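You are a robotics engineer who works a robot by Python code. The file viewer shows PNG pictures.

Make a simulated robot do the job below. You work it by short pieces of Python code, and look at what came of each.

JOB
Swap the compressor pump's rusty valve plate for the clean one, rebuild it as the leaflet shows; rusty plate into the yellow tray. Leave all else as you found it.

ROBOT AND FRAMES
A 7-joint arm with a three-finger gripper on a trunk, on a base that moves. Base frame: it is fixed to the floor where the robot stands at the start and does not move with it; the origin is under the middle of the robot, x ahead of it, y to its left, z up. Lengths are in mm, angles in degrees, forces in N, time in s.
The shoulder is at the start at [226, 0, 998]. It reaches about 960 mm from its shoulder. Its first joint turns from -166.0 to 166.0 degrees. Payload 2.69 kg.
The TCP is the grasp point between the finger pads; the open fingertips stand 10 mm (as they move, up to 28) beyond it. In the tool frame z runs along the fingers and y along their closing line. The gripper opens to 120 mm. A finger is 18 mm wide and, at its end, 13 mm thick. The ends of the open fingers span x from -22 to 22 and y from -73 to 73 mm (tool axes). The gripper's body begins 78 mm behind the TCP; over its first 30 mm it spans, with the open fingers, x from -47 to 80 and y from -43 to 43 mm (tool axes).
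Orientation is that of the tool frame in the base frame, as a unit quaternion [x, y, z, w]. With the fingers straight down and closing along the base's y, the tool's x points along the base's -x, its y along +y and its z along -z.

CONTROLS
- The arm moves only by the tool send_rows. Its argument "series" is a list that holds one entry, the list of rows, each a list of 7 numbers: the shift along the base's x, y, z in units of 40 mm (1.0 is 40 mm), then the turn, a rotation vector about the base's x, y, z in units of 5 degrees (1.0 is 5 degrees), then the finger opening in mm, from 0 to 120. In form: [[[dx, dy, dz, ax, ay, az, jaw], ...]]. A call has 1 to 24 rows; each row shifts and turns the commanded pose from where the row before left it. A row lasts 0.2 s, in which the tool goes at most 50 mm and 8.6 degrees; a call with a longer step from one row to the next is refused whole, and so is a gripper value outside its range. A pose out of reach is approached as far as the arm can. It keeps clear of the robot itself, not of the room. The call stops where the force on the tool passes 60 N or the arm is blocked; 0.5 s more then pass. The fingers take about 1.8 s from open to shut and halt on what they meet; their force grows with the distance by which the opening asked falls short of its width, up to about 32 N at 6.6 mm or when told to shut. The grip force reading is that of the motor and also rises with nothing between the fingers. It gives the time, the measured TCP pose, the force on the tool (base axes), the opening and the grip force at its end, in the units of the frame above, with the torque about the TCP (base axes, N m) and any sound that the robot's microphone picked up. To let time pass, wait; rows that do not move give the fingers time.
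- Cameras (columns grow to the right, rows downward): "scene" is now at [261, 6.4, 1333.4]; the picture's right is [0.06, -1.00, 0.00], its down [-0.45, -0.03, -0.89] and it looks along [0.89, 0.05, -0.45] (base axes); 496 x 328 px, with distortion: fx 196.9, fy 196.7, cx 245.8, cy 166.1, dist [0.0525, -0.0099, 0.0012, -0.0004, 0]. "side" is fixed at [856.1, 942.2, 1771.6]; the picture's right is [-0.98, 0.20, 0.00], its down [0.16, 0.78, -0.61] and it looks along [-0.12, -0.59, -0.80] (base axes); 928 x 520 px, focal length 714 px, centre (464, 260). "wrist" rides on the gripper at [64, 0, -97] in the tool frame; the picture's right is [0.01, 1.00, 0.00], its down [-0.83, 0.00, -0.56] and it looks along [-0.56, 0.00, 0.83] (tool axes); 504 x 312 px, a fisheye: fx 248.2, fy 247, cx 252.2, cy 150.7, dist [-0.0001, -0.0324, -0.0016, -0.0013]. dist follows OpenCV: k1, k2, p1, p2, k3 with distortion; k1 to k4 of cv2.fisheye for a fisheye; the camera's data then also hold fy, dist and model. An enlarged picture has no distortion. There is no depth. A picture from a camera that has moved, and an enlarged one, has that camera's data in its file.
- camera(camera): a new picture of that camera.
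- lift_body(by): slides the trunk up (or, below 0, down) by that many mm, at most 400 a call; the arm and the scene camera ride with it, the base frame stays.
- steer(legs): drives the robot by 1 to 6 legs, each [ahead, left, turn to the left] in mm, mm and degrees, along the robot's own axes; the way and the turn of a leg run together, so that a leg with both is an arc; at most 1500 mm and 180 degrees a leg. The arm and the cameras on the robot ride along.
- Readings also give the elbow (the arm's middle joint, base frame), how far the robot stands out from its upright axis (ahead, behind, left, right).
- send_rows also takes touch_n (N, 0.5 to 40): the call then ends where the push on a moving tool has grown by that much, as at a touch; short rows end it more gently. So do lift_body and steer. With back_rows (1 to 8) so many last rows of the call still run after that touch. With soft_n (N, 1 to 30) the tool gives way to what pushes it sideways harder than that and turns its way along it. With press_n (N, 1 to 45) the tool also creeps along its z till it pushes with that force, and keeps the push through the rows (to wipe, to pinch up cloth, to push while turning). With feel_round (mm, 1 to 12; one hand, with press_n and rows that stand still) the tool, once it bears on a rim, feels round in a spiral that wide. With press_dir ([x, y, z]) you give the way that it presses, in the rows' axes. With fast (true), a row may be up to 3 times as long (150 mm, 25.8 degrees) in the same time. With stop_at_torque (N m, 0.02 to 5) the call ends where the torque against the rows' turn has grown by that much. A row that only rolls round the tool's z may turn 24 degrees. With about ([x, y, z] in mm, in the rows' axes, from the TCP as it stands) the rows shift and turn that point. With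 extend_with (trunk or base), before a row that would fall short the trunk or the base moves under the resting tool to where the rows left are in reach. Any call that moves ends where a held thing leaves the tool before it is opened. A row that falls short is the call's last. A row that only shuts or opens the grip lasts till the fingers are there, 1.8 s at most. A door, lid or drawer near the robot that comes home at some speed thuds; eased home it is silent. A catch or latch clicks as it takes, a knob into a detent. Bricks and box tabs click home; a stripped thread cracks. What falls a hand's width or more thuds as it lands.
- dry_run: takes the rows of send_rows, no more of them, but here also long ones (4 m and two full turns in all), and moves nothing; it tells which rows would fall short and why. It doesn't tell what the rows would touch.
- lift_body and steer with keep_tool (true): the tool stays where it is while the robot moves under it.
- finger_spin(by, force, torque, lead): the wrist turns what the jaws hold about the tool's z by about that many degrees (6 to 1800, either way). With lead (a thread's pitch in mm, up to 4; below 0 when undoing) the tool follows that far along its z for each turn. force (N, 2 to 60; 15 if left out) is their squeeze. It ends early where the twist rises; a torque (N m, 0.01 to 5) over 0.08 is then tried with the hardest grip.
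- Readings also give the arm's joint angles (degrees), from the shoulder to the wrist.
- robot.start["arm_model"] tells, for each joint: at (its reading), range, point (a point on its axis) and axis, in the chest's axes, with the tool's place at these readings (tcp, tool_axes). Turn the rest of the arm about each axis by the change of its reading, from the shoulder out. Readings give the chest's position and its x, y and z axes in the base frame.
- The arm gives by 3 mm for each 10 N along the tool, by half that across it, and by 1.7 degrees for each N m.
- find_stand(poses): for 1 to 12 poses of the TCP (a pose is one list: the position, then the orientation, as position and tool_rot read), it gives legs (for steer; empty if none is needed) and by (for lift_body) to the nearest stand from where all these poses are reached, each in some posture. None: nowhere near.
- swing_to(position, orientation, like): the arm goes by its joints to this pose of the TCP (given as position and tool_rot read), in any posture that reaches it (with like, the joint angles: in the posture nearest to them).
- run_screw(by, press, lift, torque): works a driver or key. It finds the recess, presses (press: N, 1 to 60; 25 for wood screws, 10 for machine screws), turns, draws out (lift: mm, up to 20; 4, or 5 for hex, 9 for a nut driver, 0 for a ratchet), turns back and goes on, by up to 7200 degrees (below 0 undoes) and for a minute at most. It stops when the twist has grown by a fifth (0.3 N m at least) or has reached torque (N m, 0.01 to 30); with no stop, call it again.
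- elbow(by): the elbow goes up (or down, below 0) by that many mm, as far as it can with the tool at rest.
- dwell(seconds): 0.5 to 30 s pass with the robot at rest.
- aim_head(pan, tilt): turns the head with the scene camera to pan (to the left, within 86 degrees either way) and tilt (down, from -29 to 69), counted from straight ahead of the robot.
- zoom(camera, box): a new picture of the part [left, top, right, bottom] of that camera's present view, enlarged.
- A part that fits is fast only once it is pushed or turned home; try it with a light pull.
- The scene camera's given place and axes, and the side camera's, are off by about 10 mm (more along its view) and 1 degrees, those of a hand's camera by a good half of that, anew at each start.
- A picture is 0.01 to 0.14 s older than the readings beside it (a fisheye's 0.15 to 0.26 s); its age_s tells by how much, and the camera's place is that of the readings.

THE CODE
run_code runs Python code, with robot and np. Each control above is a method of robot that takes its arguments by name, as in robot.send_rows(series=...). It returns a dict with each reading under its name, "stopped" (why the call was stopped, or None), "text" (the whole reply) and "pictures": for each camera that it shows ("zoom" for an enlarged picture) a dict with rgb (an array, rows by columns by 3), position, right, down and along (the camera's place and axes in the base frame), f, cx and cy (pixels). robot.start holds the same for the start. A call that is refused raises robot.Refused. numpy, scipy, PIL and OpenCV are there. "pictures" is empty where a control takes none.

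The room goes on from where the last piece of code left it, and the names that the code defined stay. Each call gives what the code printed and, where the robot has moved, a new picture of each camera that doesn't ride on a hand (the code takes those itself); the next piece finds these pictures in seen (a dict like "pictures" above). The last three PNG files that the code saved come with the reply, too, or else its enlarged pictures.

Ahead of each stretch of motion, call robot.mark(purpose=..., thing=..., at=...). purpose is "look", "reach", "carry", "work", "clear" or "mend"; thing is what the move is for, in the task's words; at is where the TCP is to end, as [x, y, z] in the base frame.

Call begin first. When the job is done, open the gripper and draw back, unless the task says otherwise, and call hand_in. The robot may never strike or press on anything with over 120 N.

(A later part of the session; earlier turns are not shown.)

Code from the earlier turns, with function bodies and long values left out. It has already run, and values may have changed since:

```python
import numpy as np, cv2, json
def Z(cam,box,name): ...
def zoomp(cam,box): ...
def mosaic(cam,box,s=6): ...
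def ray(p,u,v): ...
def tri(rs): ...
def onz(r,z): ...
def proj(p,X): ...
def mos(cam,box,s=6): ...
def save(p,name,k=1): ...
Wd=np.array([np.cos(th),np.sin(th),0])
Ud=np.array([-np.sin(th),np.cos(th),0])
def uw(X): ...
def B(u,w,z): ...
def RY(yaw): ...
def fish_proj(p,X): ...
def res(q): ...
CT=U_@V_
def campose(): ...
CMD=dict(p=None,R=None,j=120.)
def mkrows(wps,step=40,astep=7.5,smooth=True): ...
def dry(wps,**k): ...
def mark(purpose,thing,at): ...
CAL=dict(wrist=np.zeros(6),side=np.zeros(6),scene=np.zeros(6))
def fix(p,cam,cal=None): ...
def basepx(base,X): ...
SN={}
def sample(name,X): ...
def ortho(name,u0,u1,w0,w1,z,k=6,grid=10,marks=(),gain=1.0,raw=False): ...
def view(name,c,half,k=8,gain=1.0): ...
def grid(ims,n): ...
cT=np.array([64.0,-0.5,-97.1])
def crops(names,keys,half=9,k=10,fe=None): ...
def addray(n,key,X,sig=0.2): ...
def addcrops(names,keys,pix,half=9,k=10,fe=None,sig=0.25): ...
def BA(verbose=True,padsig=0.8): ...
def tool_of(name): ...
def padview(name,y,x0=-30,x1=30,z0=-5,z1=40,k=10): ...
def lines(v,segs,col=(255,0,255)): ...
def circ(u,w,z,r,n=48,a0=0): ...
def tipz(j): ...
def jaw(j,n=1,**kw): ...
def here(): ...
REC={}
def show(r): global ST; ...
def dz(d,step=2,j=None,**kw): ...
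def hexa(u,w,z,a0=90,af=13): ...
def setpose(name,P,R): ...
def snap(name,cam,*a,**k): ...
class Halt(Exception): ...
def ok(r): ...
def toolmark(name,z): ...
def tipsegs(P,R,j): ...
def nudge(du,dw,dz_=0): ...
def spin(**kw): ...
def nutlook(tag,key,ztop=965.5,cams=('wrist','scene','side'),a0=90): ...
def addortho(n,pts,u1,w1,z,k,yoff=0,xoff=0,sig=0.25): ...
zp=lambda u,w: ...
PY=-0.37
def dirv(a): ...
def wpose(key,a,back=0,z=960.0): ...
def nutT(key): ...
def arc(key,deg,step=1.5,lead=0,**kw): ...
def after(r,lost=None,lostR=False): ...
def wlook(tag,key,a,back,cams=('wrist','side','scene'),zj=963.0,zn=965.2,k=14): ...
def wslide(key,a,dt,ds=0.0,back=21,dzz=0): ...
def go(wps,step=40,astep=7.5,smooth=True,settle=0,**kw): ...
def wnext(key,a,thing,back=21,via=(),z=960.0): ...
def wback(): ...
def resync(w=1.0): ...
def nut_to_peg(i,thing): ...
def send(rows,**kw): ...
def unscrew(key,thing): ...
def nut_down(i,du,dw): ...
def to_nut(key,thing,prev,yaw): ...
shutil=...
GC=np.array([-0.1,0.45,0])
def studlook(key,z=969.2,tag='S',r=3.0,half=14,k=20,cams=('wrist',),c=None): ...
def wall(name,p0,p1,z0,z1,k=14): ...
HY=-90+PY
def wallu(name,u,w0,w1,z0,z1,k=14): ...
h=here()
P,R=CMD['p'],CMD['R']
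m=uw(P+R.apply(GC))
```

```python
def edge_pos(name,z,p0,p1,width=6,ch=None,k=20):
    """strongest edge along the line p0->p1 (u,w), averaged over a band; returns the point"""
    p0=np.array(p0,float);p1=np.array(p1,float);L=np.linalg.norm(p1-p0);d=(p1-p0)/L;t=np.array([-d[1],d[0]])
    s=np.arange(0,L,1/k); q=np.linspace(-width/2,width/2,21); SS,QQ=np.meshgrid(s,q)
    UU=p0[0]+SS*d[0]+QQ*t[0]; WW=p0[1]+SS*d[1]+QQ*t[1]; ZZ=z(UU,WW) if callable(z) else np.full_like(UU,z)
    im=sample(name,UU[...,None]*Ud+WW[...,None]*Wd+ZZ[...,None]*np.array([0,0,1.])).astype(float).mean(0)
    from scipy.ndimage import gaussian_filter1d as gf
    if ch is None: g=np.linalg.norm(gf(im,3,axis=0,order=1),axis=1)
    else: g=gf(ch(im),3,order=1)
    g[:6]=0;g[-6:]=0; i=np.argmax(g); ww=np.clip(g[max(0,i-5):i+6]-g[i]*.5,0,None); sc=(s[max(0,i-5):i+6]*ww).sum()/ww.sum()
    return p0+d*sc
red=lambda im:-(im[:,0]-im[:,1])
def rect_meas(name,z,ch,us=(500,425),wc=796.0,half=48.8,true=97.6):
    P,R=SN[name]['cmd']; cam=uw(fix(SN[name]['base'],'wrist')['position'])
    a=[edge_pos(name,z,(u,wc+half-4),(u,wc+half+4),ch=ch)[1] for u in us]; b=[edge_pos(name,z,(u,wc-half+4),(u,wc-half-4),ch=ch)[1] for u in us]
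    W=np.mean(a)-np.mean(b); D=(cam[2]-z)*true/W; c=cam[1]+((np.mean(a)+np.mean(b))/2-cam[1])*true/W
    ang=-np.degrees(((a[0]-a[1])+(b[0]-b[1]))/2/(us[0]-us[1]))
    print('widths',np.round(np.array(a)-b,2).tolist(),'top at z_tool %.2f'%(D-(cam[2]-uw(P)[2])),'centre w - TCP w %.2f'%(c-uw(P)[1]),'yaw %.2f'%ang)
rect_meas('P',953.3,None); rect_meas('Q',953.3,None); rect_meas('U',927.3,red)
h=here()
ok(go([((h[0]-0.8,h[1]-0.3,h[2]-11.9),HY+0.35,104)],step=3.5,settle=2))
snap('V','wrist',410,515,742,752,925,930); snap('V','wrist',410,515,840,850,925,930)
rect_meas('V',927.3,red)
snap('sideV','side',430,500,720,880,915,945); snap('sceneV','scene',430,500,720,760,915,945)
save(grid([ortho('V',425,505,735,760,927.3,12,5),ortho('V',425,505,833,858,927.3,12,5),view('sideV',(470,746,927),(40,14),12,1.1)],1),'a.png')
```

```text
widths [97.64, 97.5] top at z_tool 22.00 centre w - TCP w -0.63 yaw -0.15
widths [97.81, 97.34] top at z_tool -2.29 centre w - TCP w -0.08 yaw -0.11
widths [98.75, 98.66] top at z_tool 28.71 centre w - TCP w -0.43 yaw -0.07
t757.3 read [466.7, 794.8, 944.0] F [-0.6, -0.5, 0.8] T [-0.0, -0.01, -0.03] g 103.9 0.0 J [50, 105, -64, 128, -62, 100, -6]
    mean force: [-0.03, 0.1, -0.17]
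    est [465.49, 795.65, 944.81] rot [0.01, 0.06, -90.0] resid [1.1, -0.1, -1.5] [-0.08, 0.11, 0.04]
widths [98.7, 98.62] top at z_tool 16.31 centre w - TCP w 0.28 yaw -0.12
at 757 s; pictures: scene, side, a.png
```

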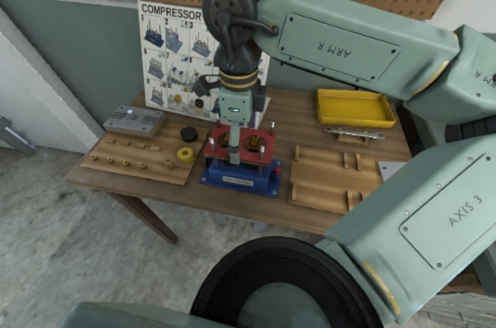

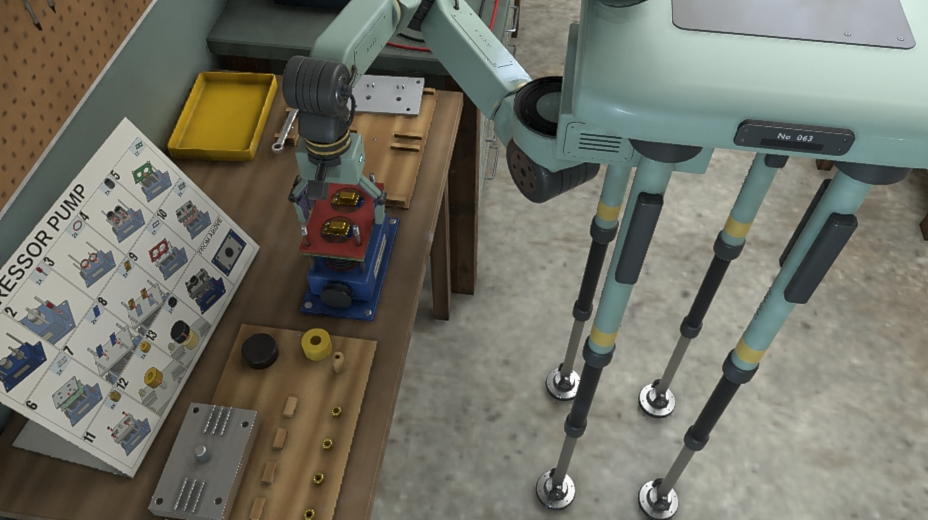

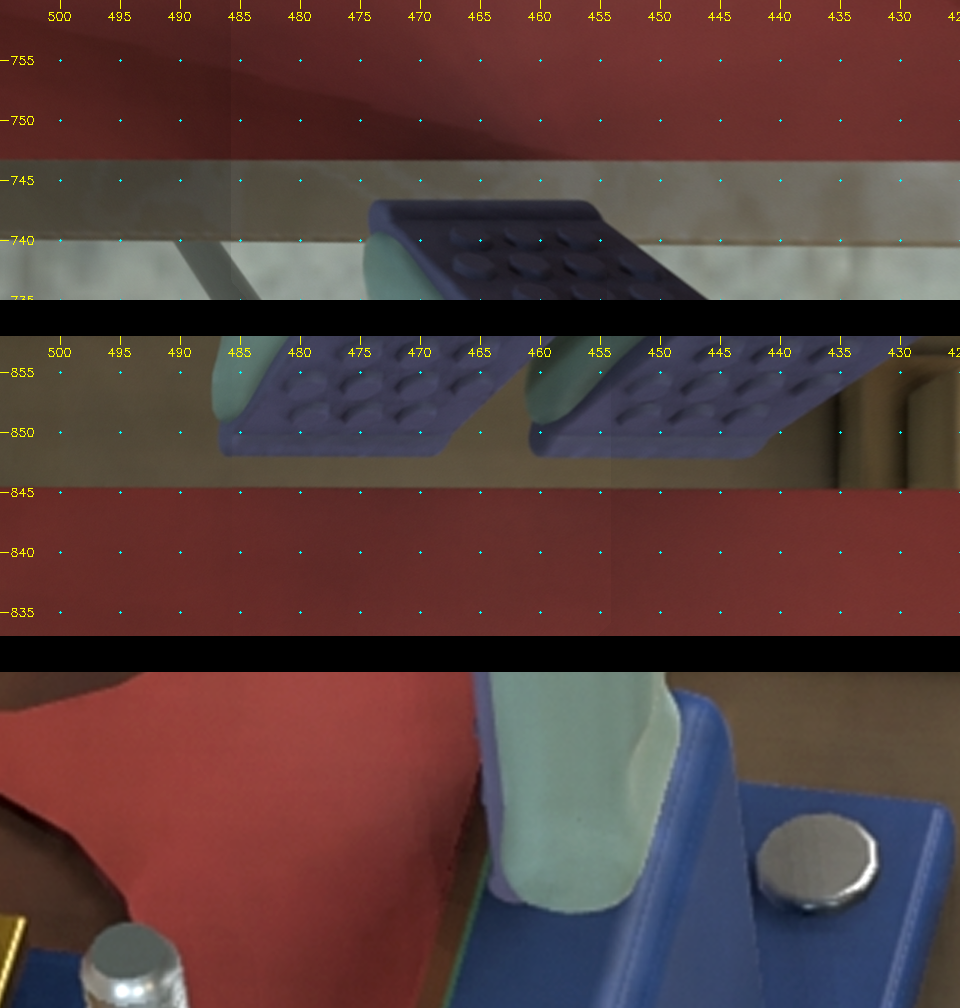

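```python
ok(jaw(91,2))
REC['gasket_on']=(here(),CMD['R'])
mark('carry','red gasket',(252.5,826,832))
r=dz(6,2,touch_n=10)
snap('sideW','side',385,550,730,855,915,945); snap('sceneW','scene',385,550,730,855,915,945)
save(grid([view('sideW',(480,797,930),(75,75),5,1.1),view('sceneW',(466,780,930),(90,75),5,1.1)],2),'a.png')
```

```text
t758.5 read [466.2, 796.6, 944.6] F [-0.2, 1.8, 1.1] T [0.08, -0.02, -0.04] g 98.1 30.8 J [49, 105, -64, 128, -62, 100, -7]
    mean force: [0.83, -0.24, 0.48]
    est [465.52, 795.95, 944.92] rot [0.09, -0.04, -90.0] resid [0.1, 0.9, 0.3] [0.42, -0.04, 0.01]
t759.6 read [465.0, 795.0, 950.0] F [0.5, 0.2, -0.3] T [-0.03, 0.0, -0.01] g 98.1 31.5 J [49, 106, -64, 127, -61, 100, -7]
    est [465.39, 795.92, 950.64] rot [0.13, -0.07, -90.0] resid [-0.4, -0.1, -0.9] [0.17, 0.02, -0.0]
at 760 s; pictures: scene, side, a.png
```

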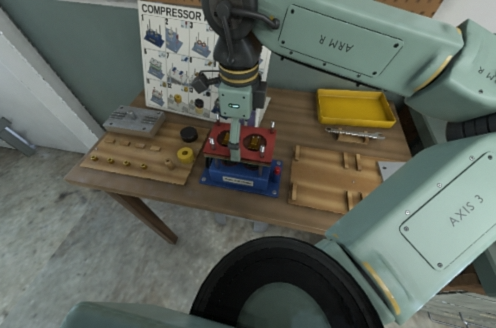

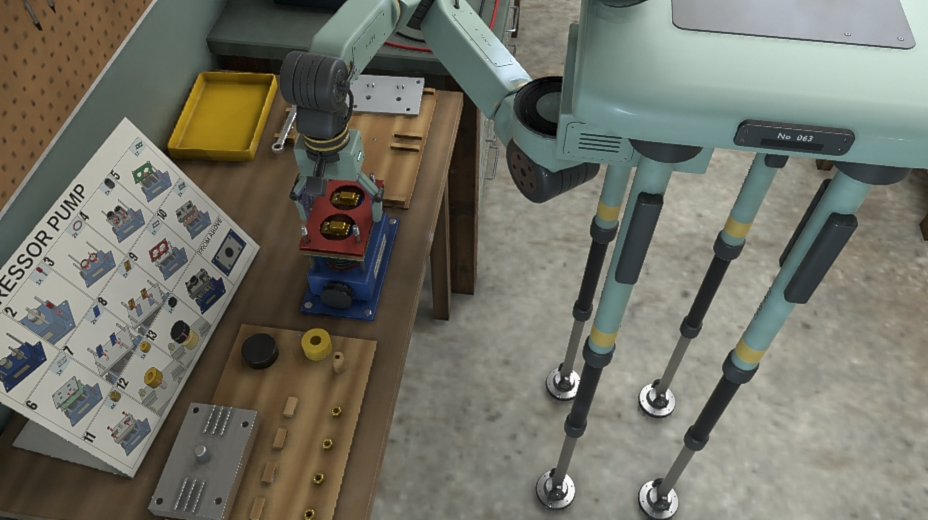

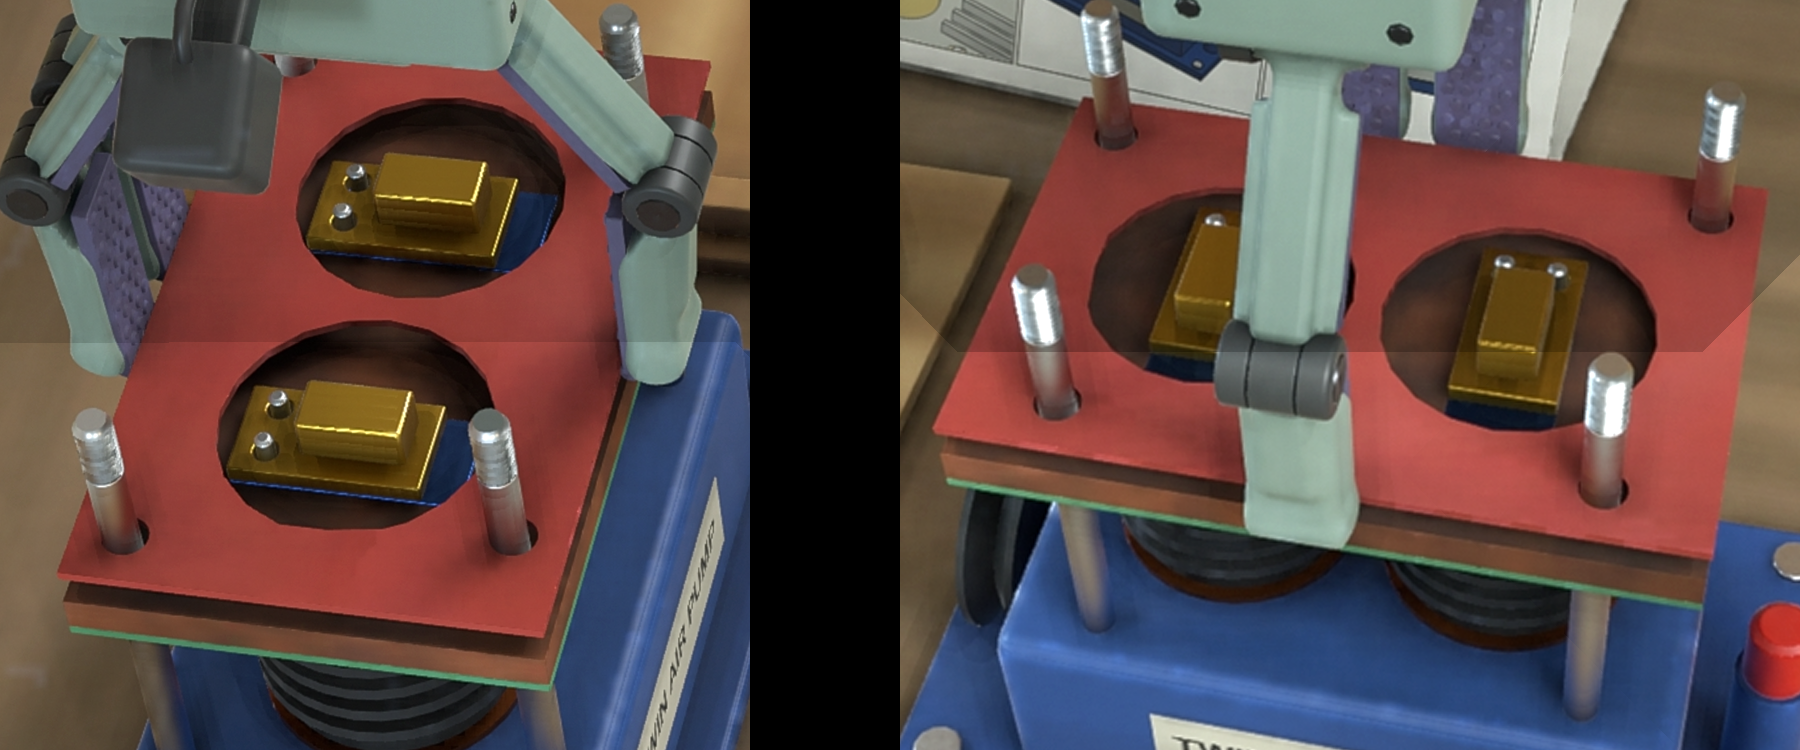

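```python
r=ok(dz(48,4,touch_n=5))
ok(go([((290,820,995),HY,91,32),((251.2,824.6,930),HY,91,32),((251.2,824.6,840),HY,91,24)]))
r=dz(-14,1.75,touch_n=2)
snap('X','wrist',165,335,765,885,810,818); snap('sideX','side',165,335,765,885,810,830)
save(ortho('X',160,335,755,895,815.3,5,10),'a.png')
```

```text
t762.4 read [466.2, 797.2, 998.0] F [-0.1, 0.3, -0.9] T [0.02, 0.07, -0.01] g 98.1 30.7 J [49, 109, -59, 122, -56, 104, -8]
    est [465.72, 796.12, 998.61] rot [0.15, -0.09, -90.0] resid [0.8, 0.5, -0.1] [0.14, 0.01, 0.03]
t765.8 read [249.5, 823.4, 840.4] F [0.4, -0.1, -0.7] T [-0.01, -0.01, 0.02] g 98.1 31.1 J [84, 101, -80, 130, -76, 91, -44]
    est [249.86, 823.73, 840.64] rot [-0.12, -0.23, -90.18] resid [-2.0, -1.3, 0.9] [0.15, -0.43, 0.38]
t767.4 read [251.2, 824.0, 833.7] F [0.8, 0.5, 0.9] T [-0.0, 0.02, 0.0] g 98.1 31.7 J [84, 100, -81, 130, -77, 90, -43]
    stopped in row 5: the force on the tool changed by as much as was asked; the commanded pose now lies on the row's line, as far along as the tool got
    est [250.42, 823.73, 834.17] rot [-0.13, -0.26, -90.12] resid [1.2, 0.0, 7.5] [0.02, -0.07, 0.18]
at 767 s; pictures: scene, side, a.png
```

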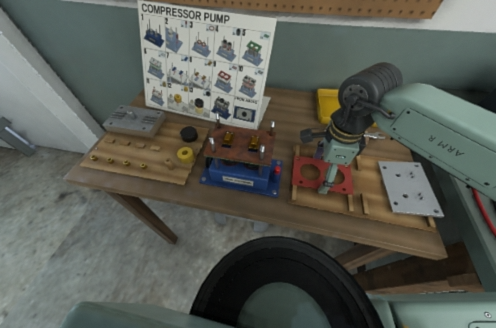

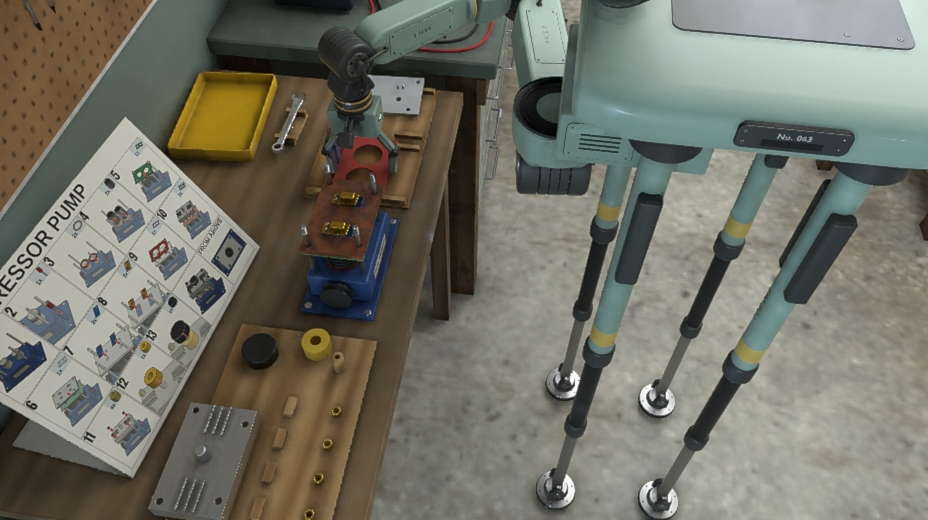

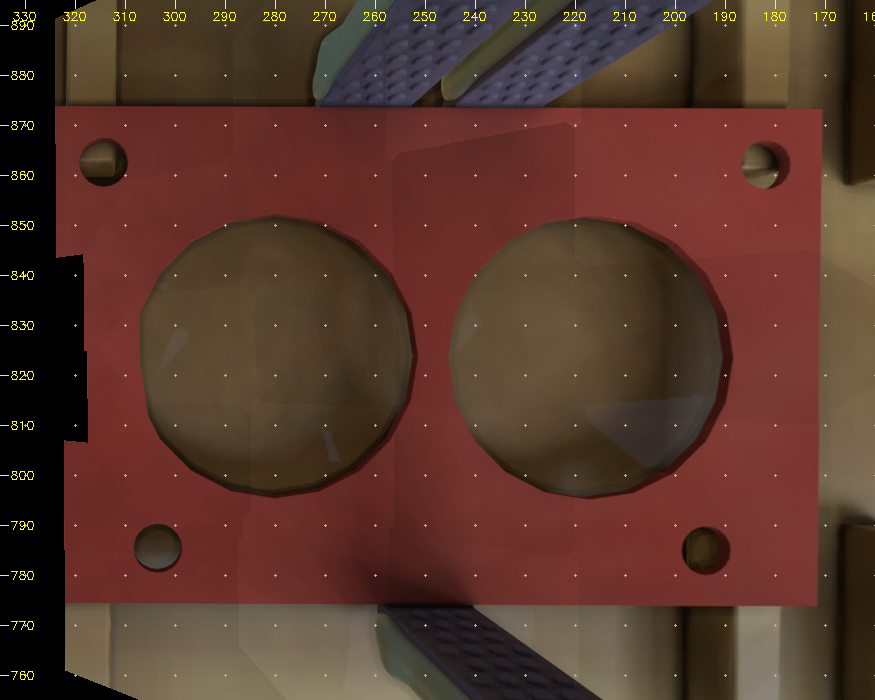

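```python
REC['gasket_off']=(here(),CMD['R'])
mark('clear','red gasket',(250,824,880))
ok(jaw(108))
snap('sideY','side',385,550,740,855,920,970); snap('sceneY','scene',385,550,740,855,920,970)
def box(u,w0,w1,hw,z,yaw=0): return [(u-hw,w0,z),(u+hw,w0,z),(u+hw,w1,z),(u-hw,w1,z),(u-hw,w0,z)]
uL=496.7
segs=[box(uL,773.0,820.5,10.8,926.5),box(uL,780.5,820.3,10.8,930.5),box(uL,784,805.5,6,940.5),circ(uL+5.5,813.5,935.5,1.2),circ(uL-5.5,813.5,935.5,1.2)]
save(grid([lines(view('sideY',(uL,797,931),32,13,1.2),segs),lines(view('sceneY',(uL,797,931),32,13,1.2),segs)],2),'a.png')
```

```text
t767.9 read [251.3, 824.0, 833.8] F [-0.2, 0.2, 0.2] T [-0.02, -0.0, 0.02] g 108.6 0.1 J [84, 100, -81, 130, -77, 90, -43]
    mean force: [0.05, 0.09, 0.13]
    est [250.42, 823.73, 834.17] rot [-0.13, -0.26, -90.12] resid [0.7, 0.1, -0.0] [-0.36, 0.13, -0.29]
at 768 s; pictures: scene, side, a.png
```

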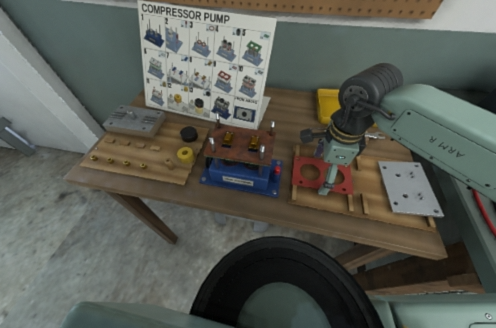

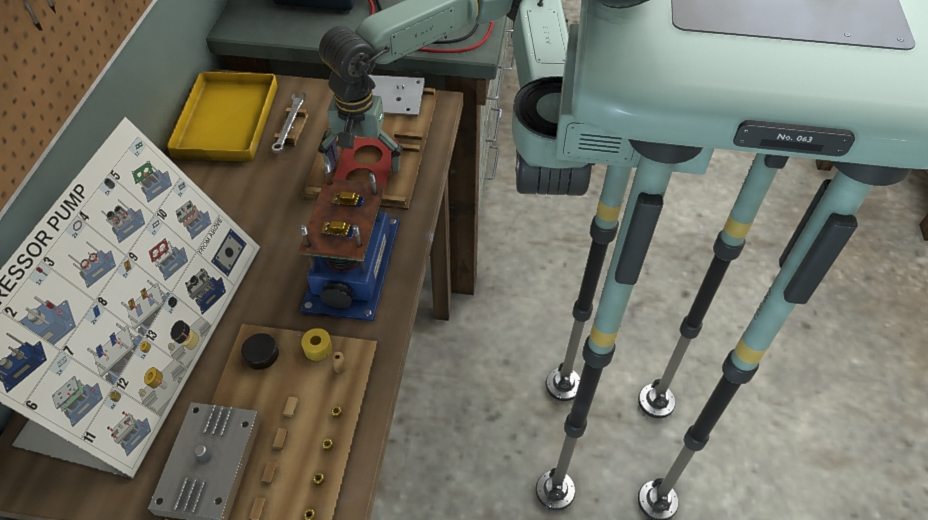

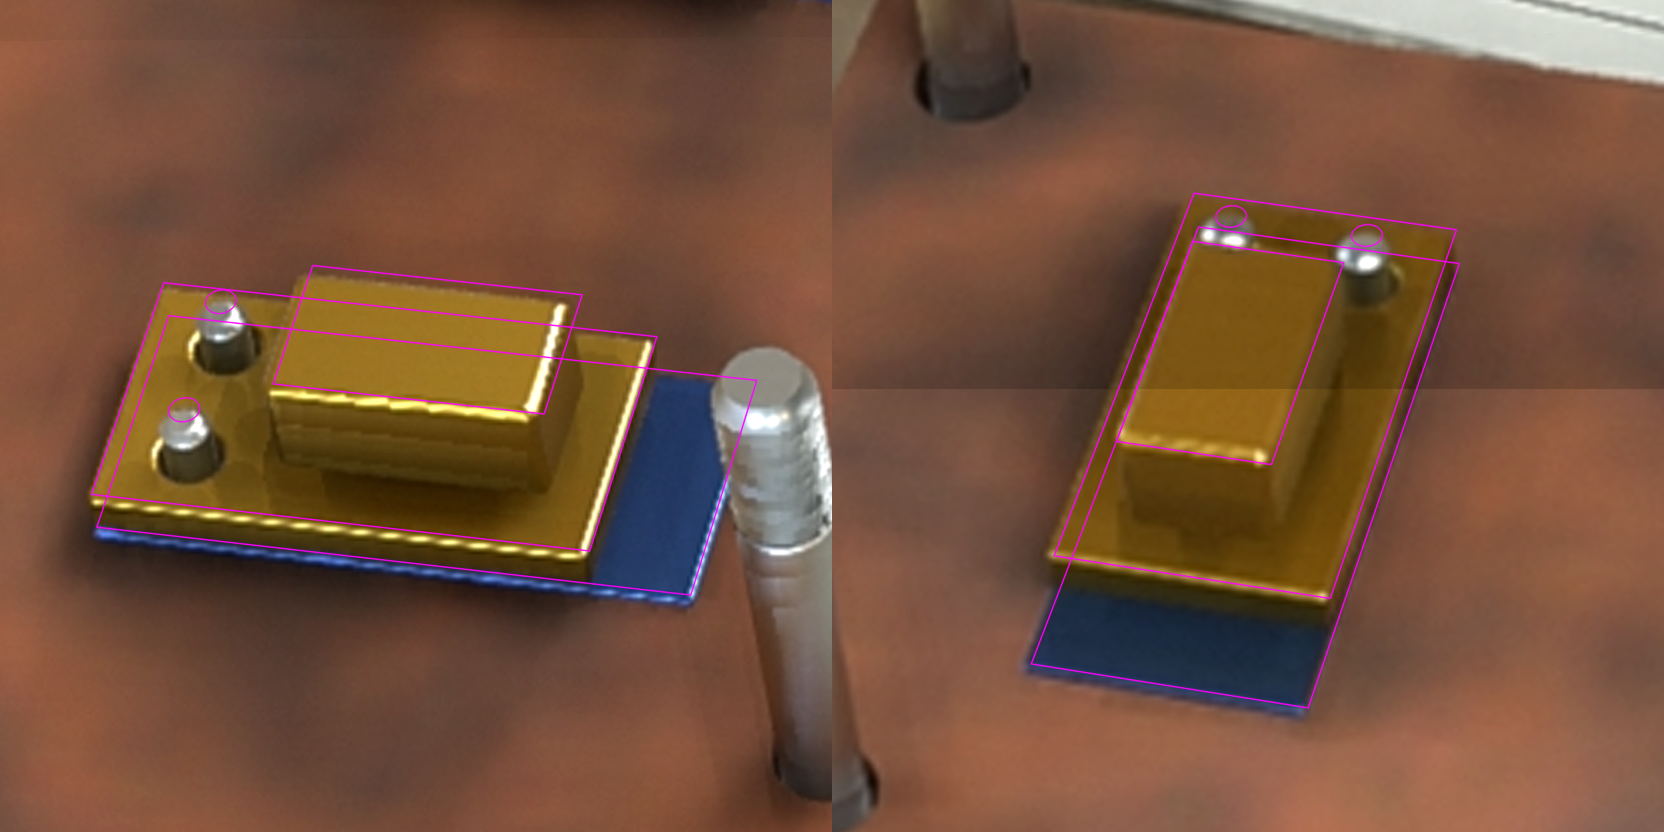

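```python
SY=-180+PY+0.15
VU=dict(R=435.3,L=497.1); VW=dict(R=800.1,L=800.4)
h=here()
mark('reach','right valve stop',(VU['R'],VW['R'],955))
ok(go([((h[0],h[1],885),None,108,25),((300,815,1005),-130,32),((VU['R'],VW['R'],1008),SY,32),((VU['R'],VW['R'],966),SY,32,11)],step=48,astep=8.4,settle=2))
def vlook(tag,c,z,half=(20,32),k=14,cams=('wrist',),zlo=None):
    ims=[]; R=CMD['R']; P=CMD['p']; ax=R.apply([0,0,1.]); m=uw(P+ax*(z-P[2])/ax[2])
    for cam in cams:
        snap(tag+cam,cam,c[0]-half[0],c[0]+half[0],c[1]-half[1],c[1]+half[1],z-6 if zlo is None else zlo,z+6)
        ims.append(ortho(tag+cam,c[0]-half[0],c[0]+half[0],c[1]-half[1],c[1]+half[1],z,k,5,marks=[(m[0],m[1],.4)]))
    save(grid(ims,len(ims)),'a.png'); print('axis',np.round(m,2).tolist(),'camera',np.round(uw(P+R.apply(cT+CT@CAL['wrist'][3:])),2).tolist())
vlook('Z',(VU['R'],VW['R']),930.2,cams=('wrist','side'))
```

```text
t772.4 read [435.3, 799.6, 963.8] F [-0.3, -0.1, 0.1] T [0.02, -0.02, 0.0] g 32.2 0.1 J [58, 113, -64, 126, -56, 96, 75]
    mean force: [0.22, -0.55, 0.33]
    est [434.75, 800.11, 965.21] rot [0.31, -0.01, 179.68] resid [-0.8, 0.0, -1.1] [-0.01, -0.36, -0.18]
axis [434.63, 800.12, 930.2] camera [436.16, 862.59, 1058.82]
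at 772 s; pictures: scene, side, a.png
```

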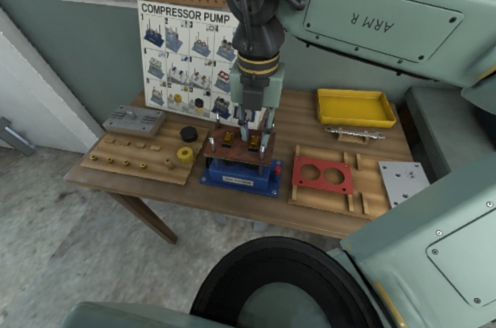

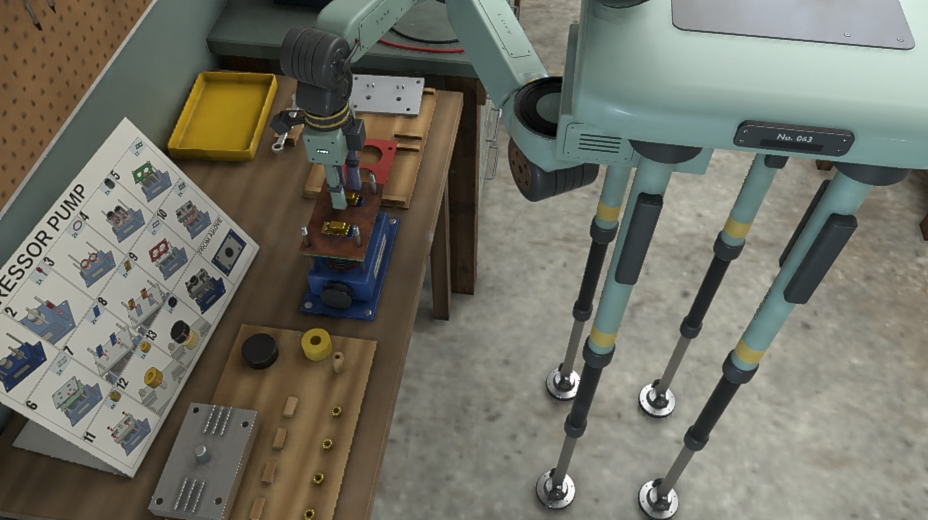

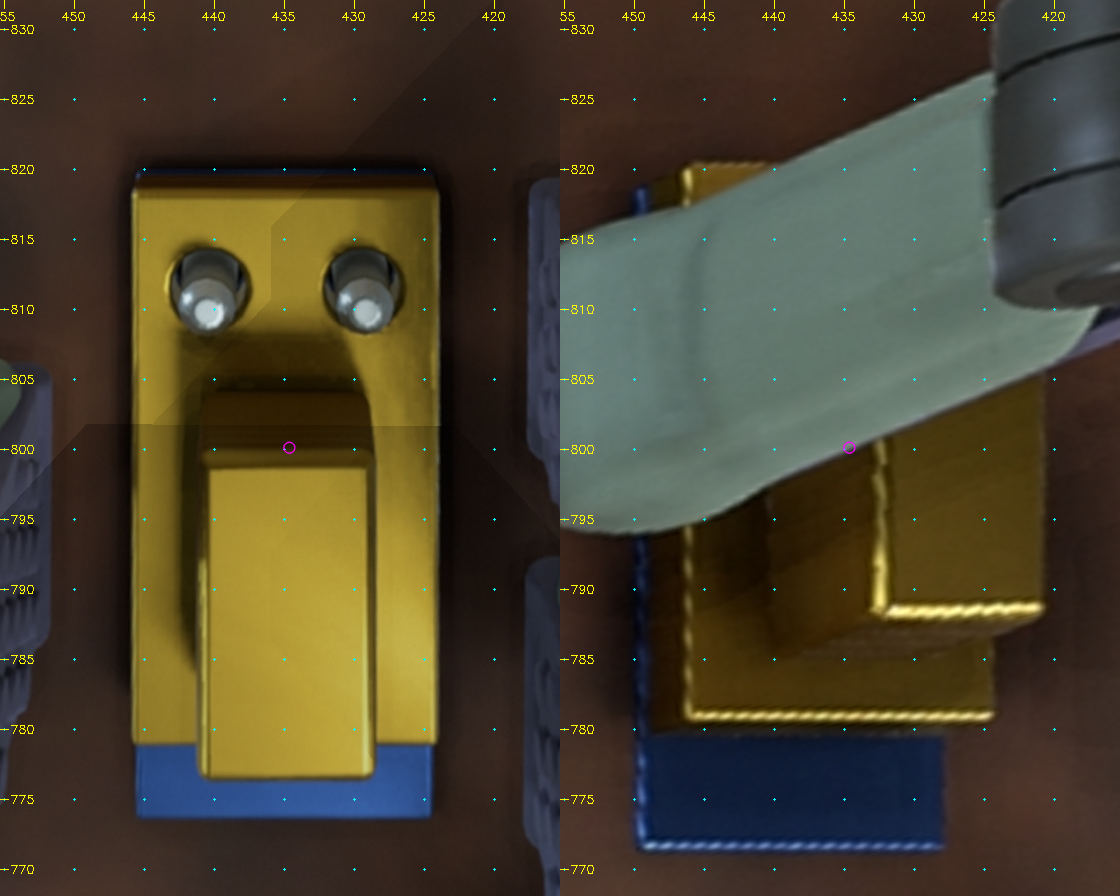

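```python
h=here()
ok(go([((h[0]+0.15,h[1]-0.8,955.4),SY,29)],step=3.5))
ok(jaw(14,2))
REC['stopR_on']=(here(),CMD['R'])
vlook('stopR_on',(VU['R'],VW['R']),930.2); shutil.copy('a.png','b.png')
mark('carry','right valve stop',(890.5,824,841))
r=ok(dz(16,2.7,touch_n=5))
snap('sideZ','side',410,460,765,830,920,960); snap('sceneZ','scene',410,460,765,830,920,960)
save(grid([view(n,(VU['R'],797,935),38,8,1.2) for n in('sideZ','sceneZ')],2),'a.png')
```

```text
t773.7 read [434.7, 800.3, 955.4] F [-0.4, 0.4, 0.6] T [-0.05, -0.02, 0.03] g 29.3 0.1 J [58, 112, -65, 127, -57, 95, 75]
    est [434.56, 799.62, 955.71] rot [-0.05, 0.04, 179.73] resid [-0.7, 0.7, 0.7] [0.07, 0.09, -0.15]
t774.9 read [434.5, 800.4, 955.4] F [-0.5, 0.7, 0.2] T [-0.03, -0.01, 0.01] g 22.3 31.1 J [58, 112, -65, 127, -57, 95, 75]
    mean force: [-0.02, -0.25, 0.15]
    est [434.56, 799.62, 955.71] rot [-0.05, 0.04, 179.73] resid [-0.5, 0.4, 0.3] [0.03, 0.05, -0.1]
axis [434.58, 799.61, 930.2] camera [435.65, 862.15, 1049.29]
t776.4 read [435.1, 799.2, 971.9] F [0.4, -0.4, -0.6] T [0.03, -0.03, 0.02] g 22.3 31.0 J [58, 113, -63, 126, -55, 96, 75]
    est [434.43, 799.42, 971.79] rot [-0.08, 0.04, 179.7] resid [-0.3, -0.5, 0.2] [-0.0, 0.07, -0.09]
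at 776 s; pictures: scene, side, b.png, a.png
```

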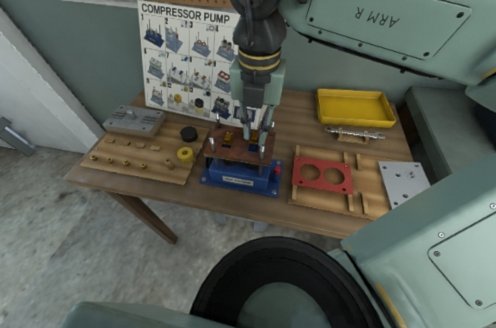

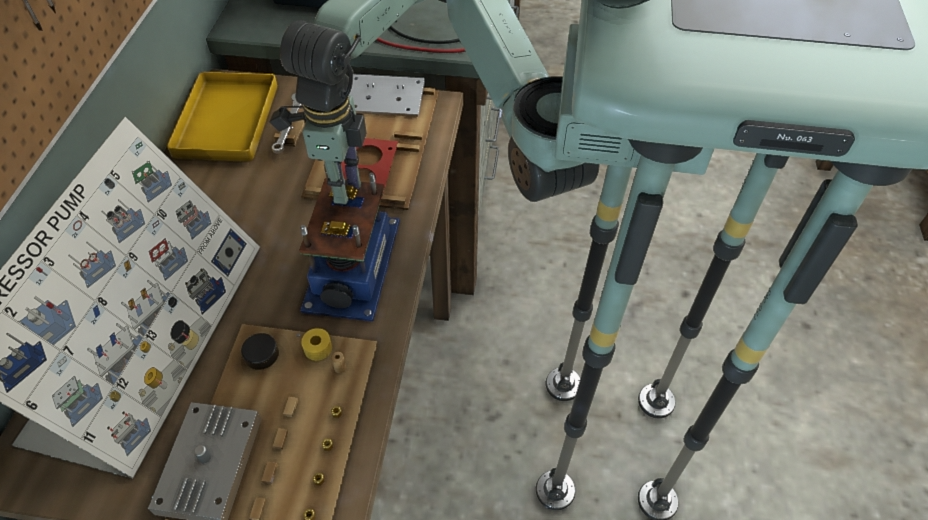

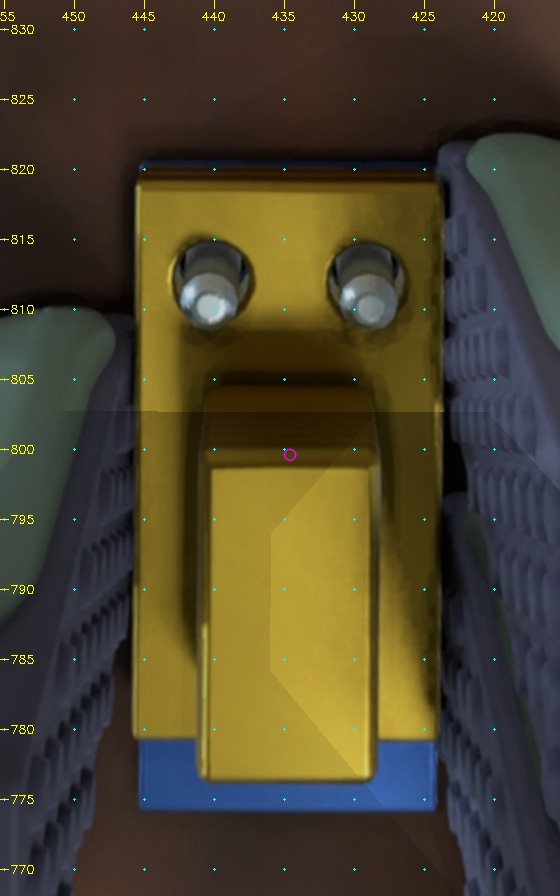

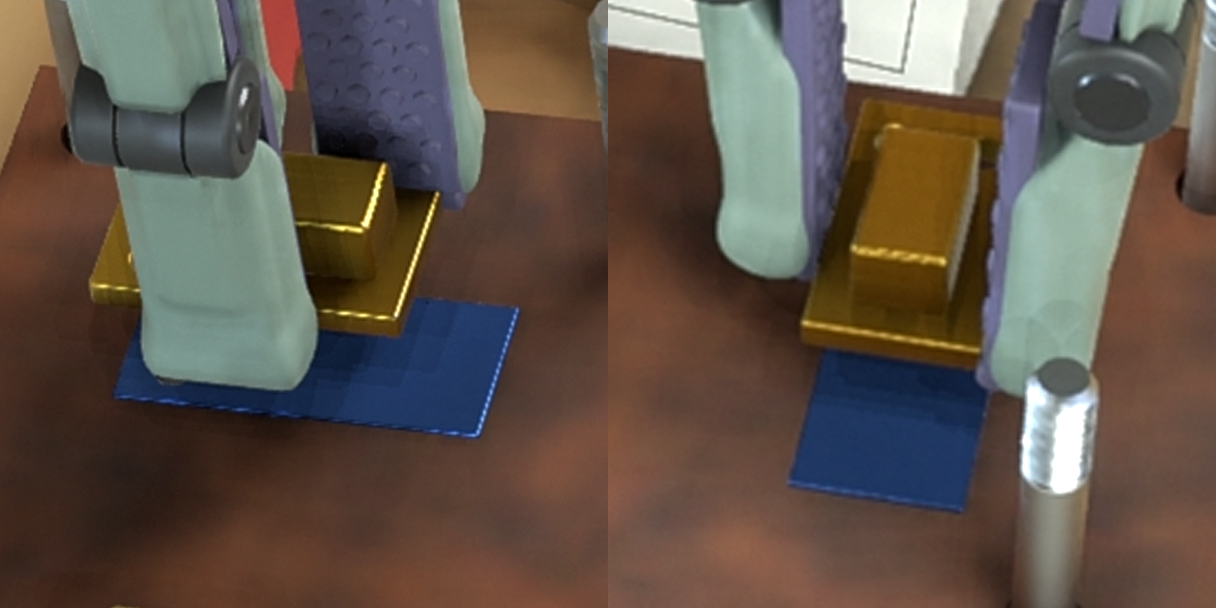

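```python
BLK=[np.array(x) for x in[(740.8,823.2),(790.8,823.5),(840.8,823.8),(890.8,824.06)]]
def to_block(i,name,zt,j=14):
    h=here(); b=BLK[i]
    ok(go([((h[0],h[1],1010),None,j,18),((620,810,1008),-150,j),((b[0],b[1],890),-90,j),((b[0],b[1],zt+7),-90,j,22)],step=45,astep=8.3))
    r=dz(-13,1.9,touch_n=2)
    REC[name+'_off']=(here(),CMD['R'])
    vlook(name+'_off',b,zt-29.5+4 if 'stop' in name else 813.4,half=(32,20)); return r
r=to_block(3,'stopR',842)
```

```text
t780.9 read [893.1, 825.1, 849.6] F [-0.3, -0.1, -1.3] T [0.03, 0.02, 0.03] g 22.3 31.7 J [-24, 101, -92, 67, -79, 93, 0]
    est [891.94, 824.84, 849.47] rot [-0.02, 0.02, -89.91] resid [1.7, 1.2, 0.7] [-0.05, 0.01, 0.18]
t782.6 read [893.4, 823.9, 839.4] F [0.1, 1.1, 0.0] T [0.03, 0.03, 0.01] g 22.3 31.0 J [-24, 101, -92, 68, -79, 92, 0]
    stopped in row 6: the force on the tool changed by as much as was asked; the commanded pose now lies on the row's line, as far along as the tool got
    est [891.97, 824.57, 840.96] rot [-0.01, 0.01, -89.89] resid [0.1, -0.6, 4.5] [0.03, -0.01, 0.05]
axis [891.97, 824.57, 816.5] camera [954.45, 823.0, 934.57]
at 783 s; pictures: scene, side, a.png
```

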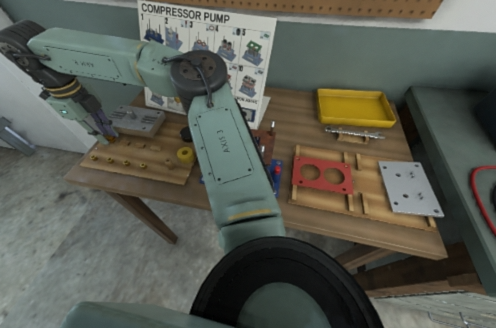

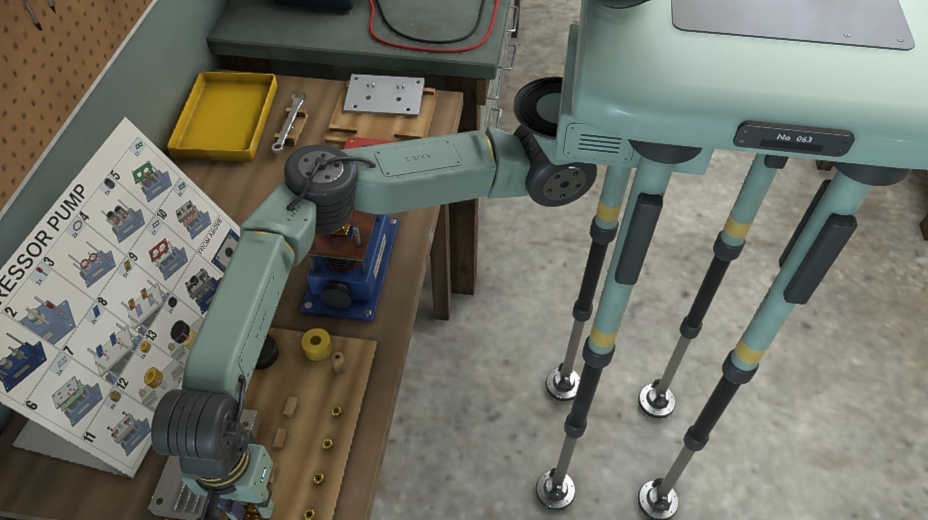

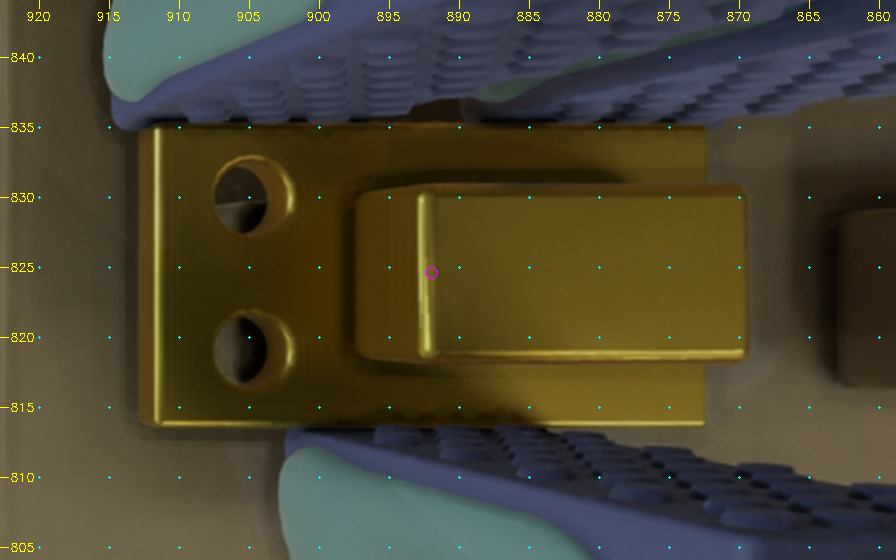

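```python
def to_valve(side,thing,prev,zh,zt,j=30):
    h=here(); mark('clear',prev,(h[0],h[1],880)); ok(jaw(j))
    mark('reach',thing,(VU[side],VW[side]-0.6,zt))
    ok(go([((h[0],h[1],880),None,j,20),((640,810,1004),-140,j),((VU[side],VW[side]-0.6,1006),SY,j),((VU[side],VW[side]-0.6,zh),SY,j,12)],step=48,astep=8.4,settle=2))
to_valve('L','left valve stop','right valve stop',965,955)
vlook('Z',(VU['L'],VW['L']),930.2,cams=('wrist',))
```

```text
t783.1 read [893.4, 823.9, 839.4] F [0.4, -0.1, -0.9] T [0.0, -0.02, -0.02] g 30.4 0.0 J [-24, 101, -92, 68, -79, 92, 0]
    mean force: [0.38, -0.18, -0.04]
    est [891.97, 824.57, 840.96] rot [-0.01, 0.01, -89.89] resid [0.0, -0.3, -0.0] [0.02, -0.01, 0.04]
t787.4 read [496.7, 800.4, 964.3] F [0.3, 0.1, 0.5] T [0.03, 0.01, -0.03] g 30.4 0.1 J [46, 113, -66, 123, -58, 96, 83]
    mean force: [-0.28, 0.21, -0.44]
    est [496.39, 800.37, 964.81] rot [0.07, 0.12, 179.83] resid [-1.0, 0.8, -0.3] [0.14, -0.09, 0.09]
axis [496.36, 800.33, 930.2] camera [497.71, 862.98, 1058.34]
at 787 s; pictures: scene, side, a.png
```

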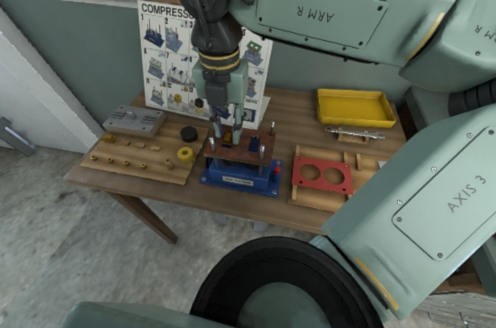

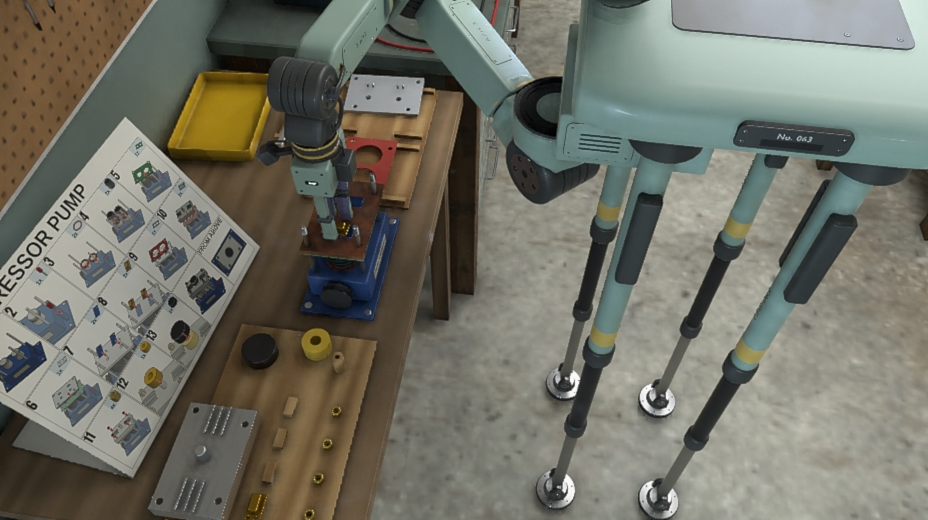

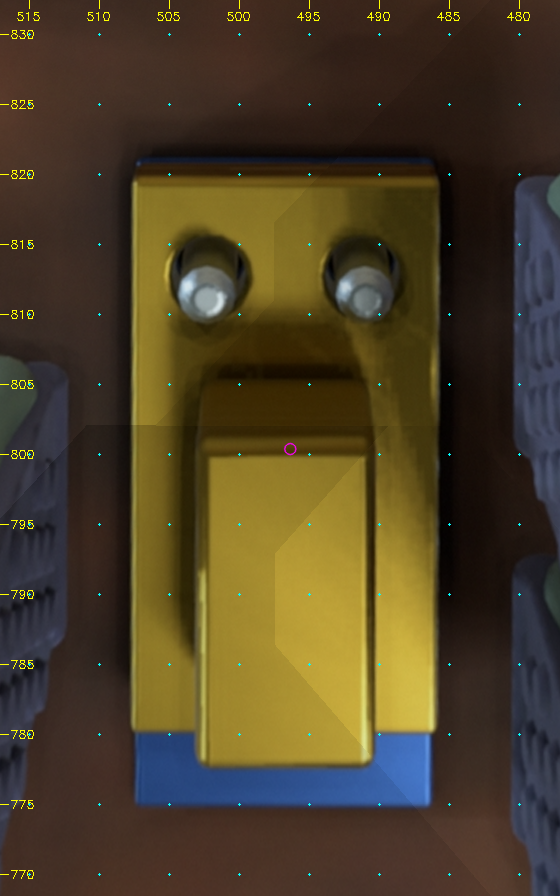

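```python
h=here()
ok(go([((h[0]+0.25,h[1]-0.3,955.4),SY,29)],step=3.5))
ok(jaw(14,2))
REC['stopL_on']=(here(),CMD['R'])
vlook('stopL_on',(VU['L'],VW['L']),930.2)
mark('carry','left valve stop',(*BLK[1],841))
r=ok(dz(16,2.7,touch_n=5))
snap('sideZ','side',470,520,765,830,920,960); snap('sceneZ','scene',470,520,765,830,920,960)
save(grid([view(n,(VU['L'],797,935),38,6,1.2) for n in('sideZ','sceneZ')],2),'b.png')
```

```text
t788.7 read [498.1, 798.8, 956.2] F [0.2, -0.7, -0.3] T [-0.01, -0.01, 0.0] g 29.4 0.2 J [46, 112, -67, 124, -58, 95, 84]
    est [496.77, 799.53, 956.0] rot [0.02, 0.05, 179.81] resid [0.3, -1.2, 1.3] [0.1, -0.03, 0.09]
t789.8 read [498.1, 798.7, 956.1] F [-0.6, 0.1, 0.3] T [0.0, 0.01, -0.02] g 21.8 30.7 J [46, 112, -67, 125, -59, 95, 84]
    mean force: [-0.09, -0.04, -0.2]
    est [496.77, 799.53, 956.0] rot [0.02, 0.05, 179.81] resid [0.4, 0.3, -0.2] [-0.39, 0.07, 0.06]
axis [496.77, 799.52, 930.2] camera [498.01, 862.08, 1049.57]
t791.4 read [498.1, 799.3, 972.2] F [-0.7, -0.1, -1.1] T [-0.01, 0.01, 0.02] g 21.8 31.0 J [46, 113, -65, 123, -57, 96, 83]
    est [496.77, 799.4, 972.05] rot [0.01, -0.1, 179.83] resid [-0.0, -0.3, 0.1] [-0.36, 0.02, 0.07]
at 791 s; pictures: scene, side, a.png, b.png
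```

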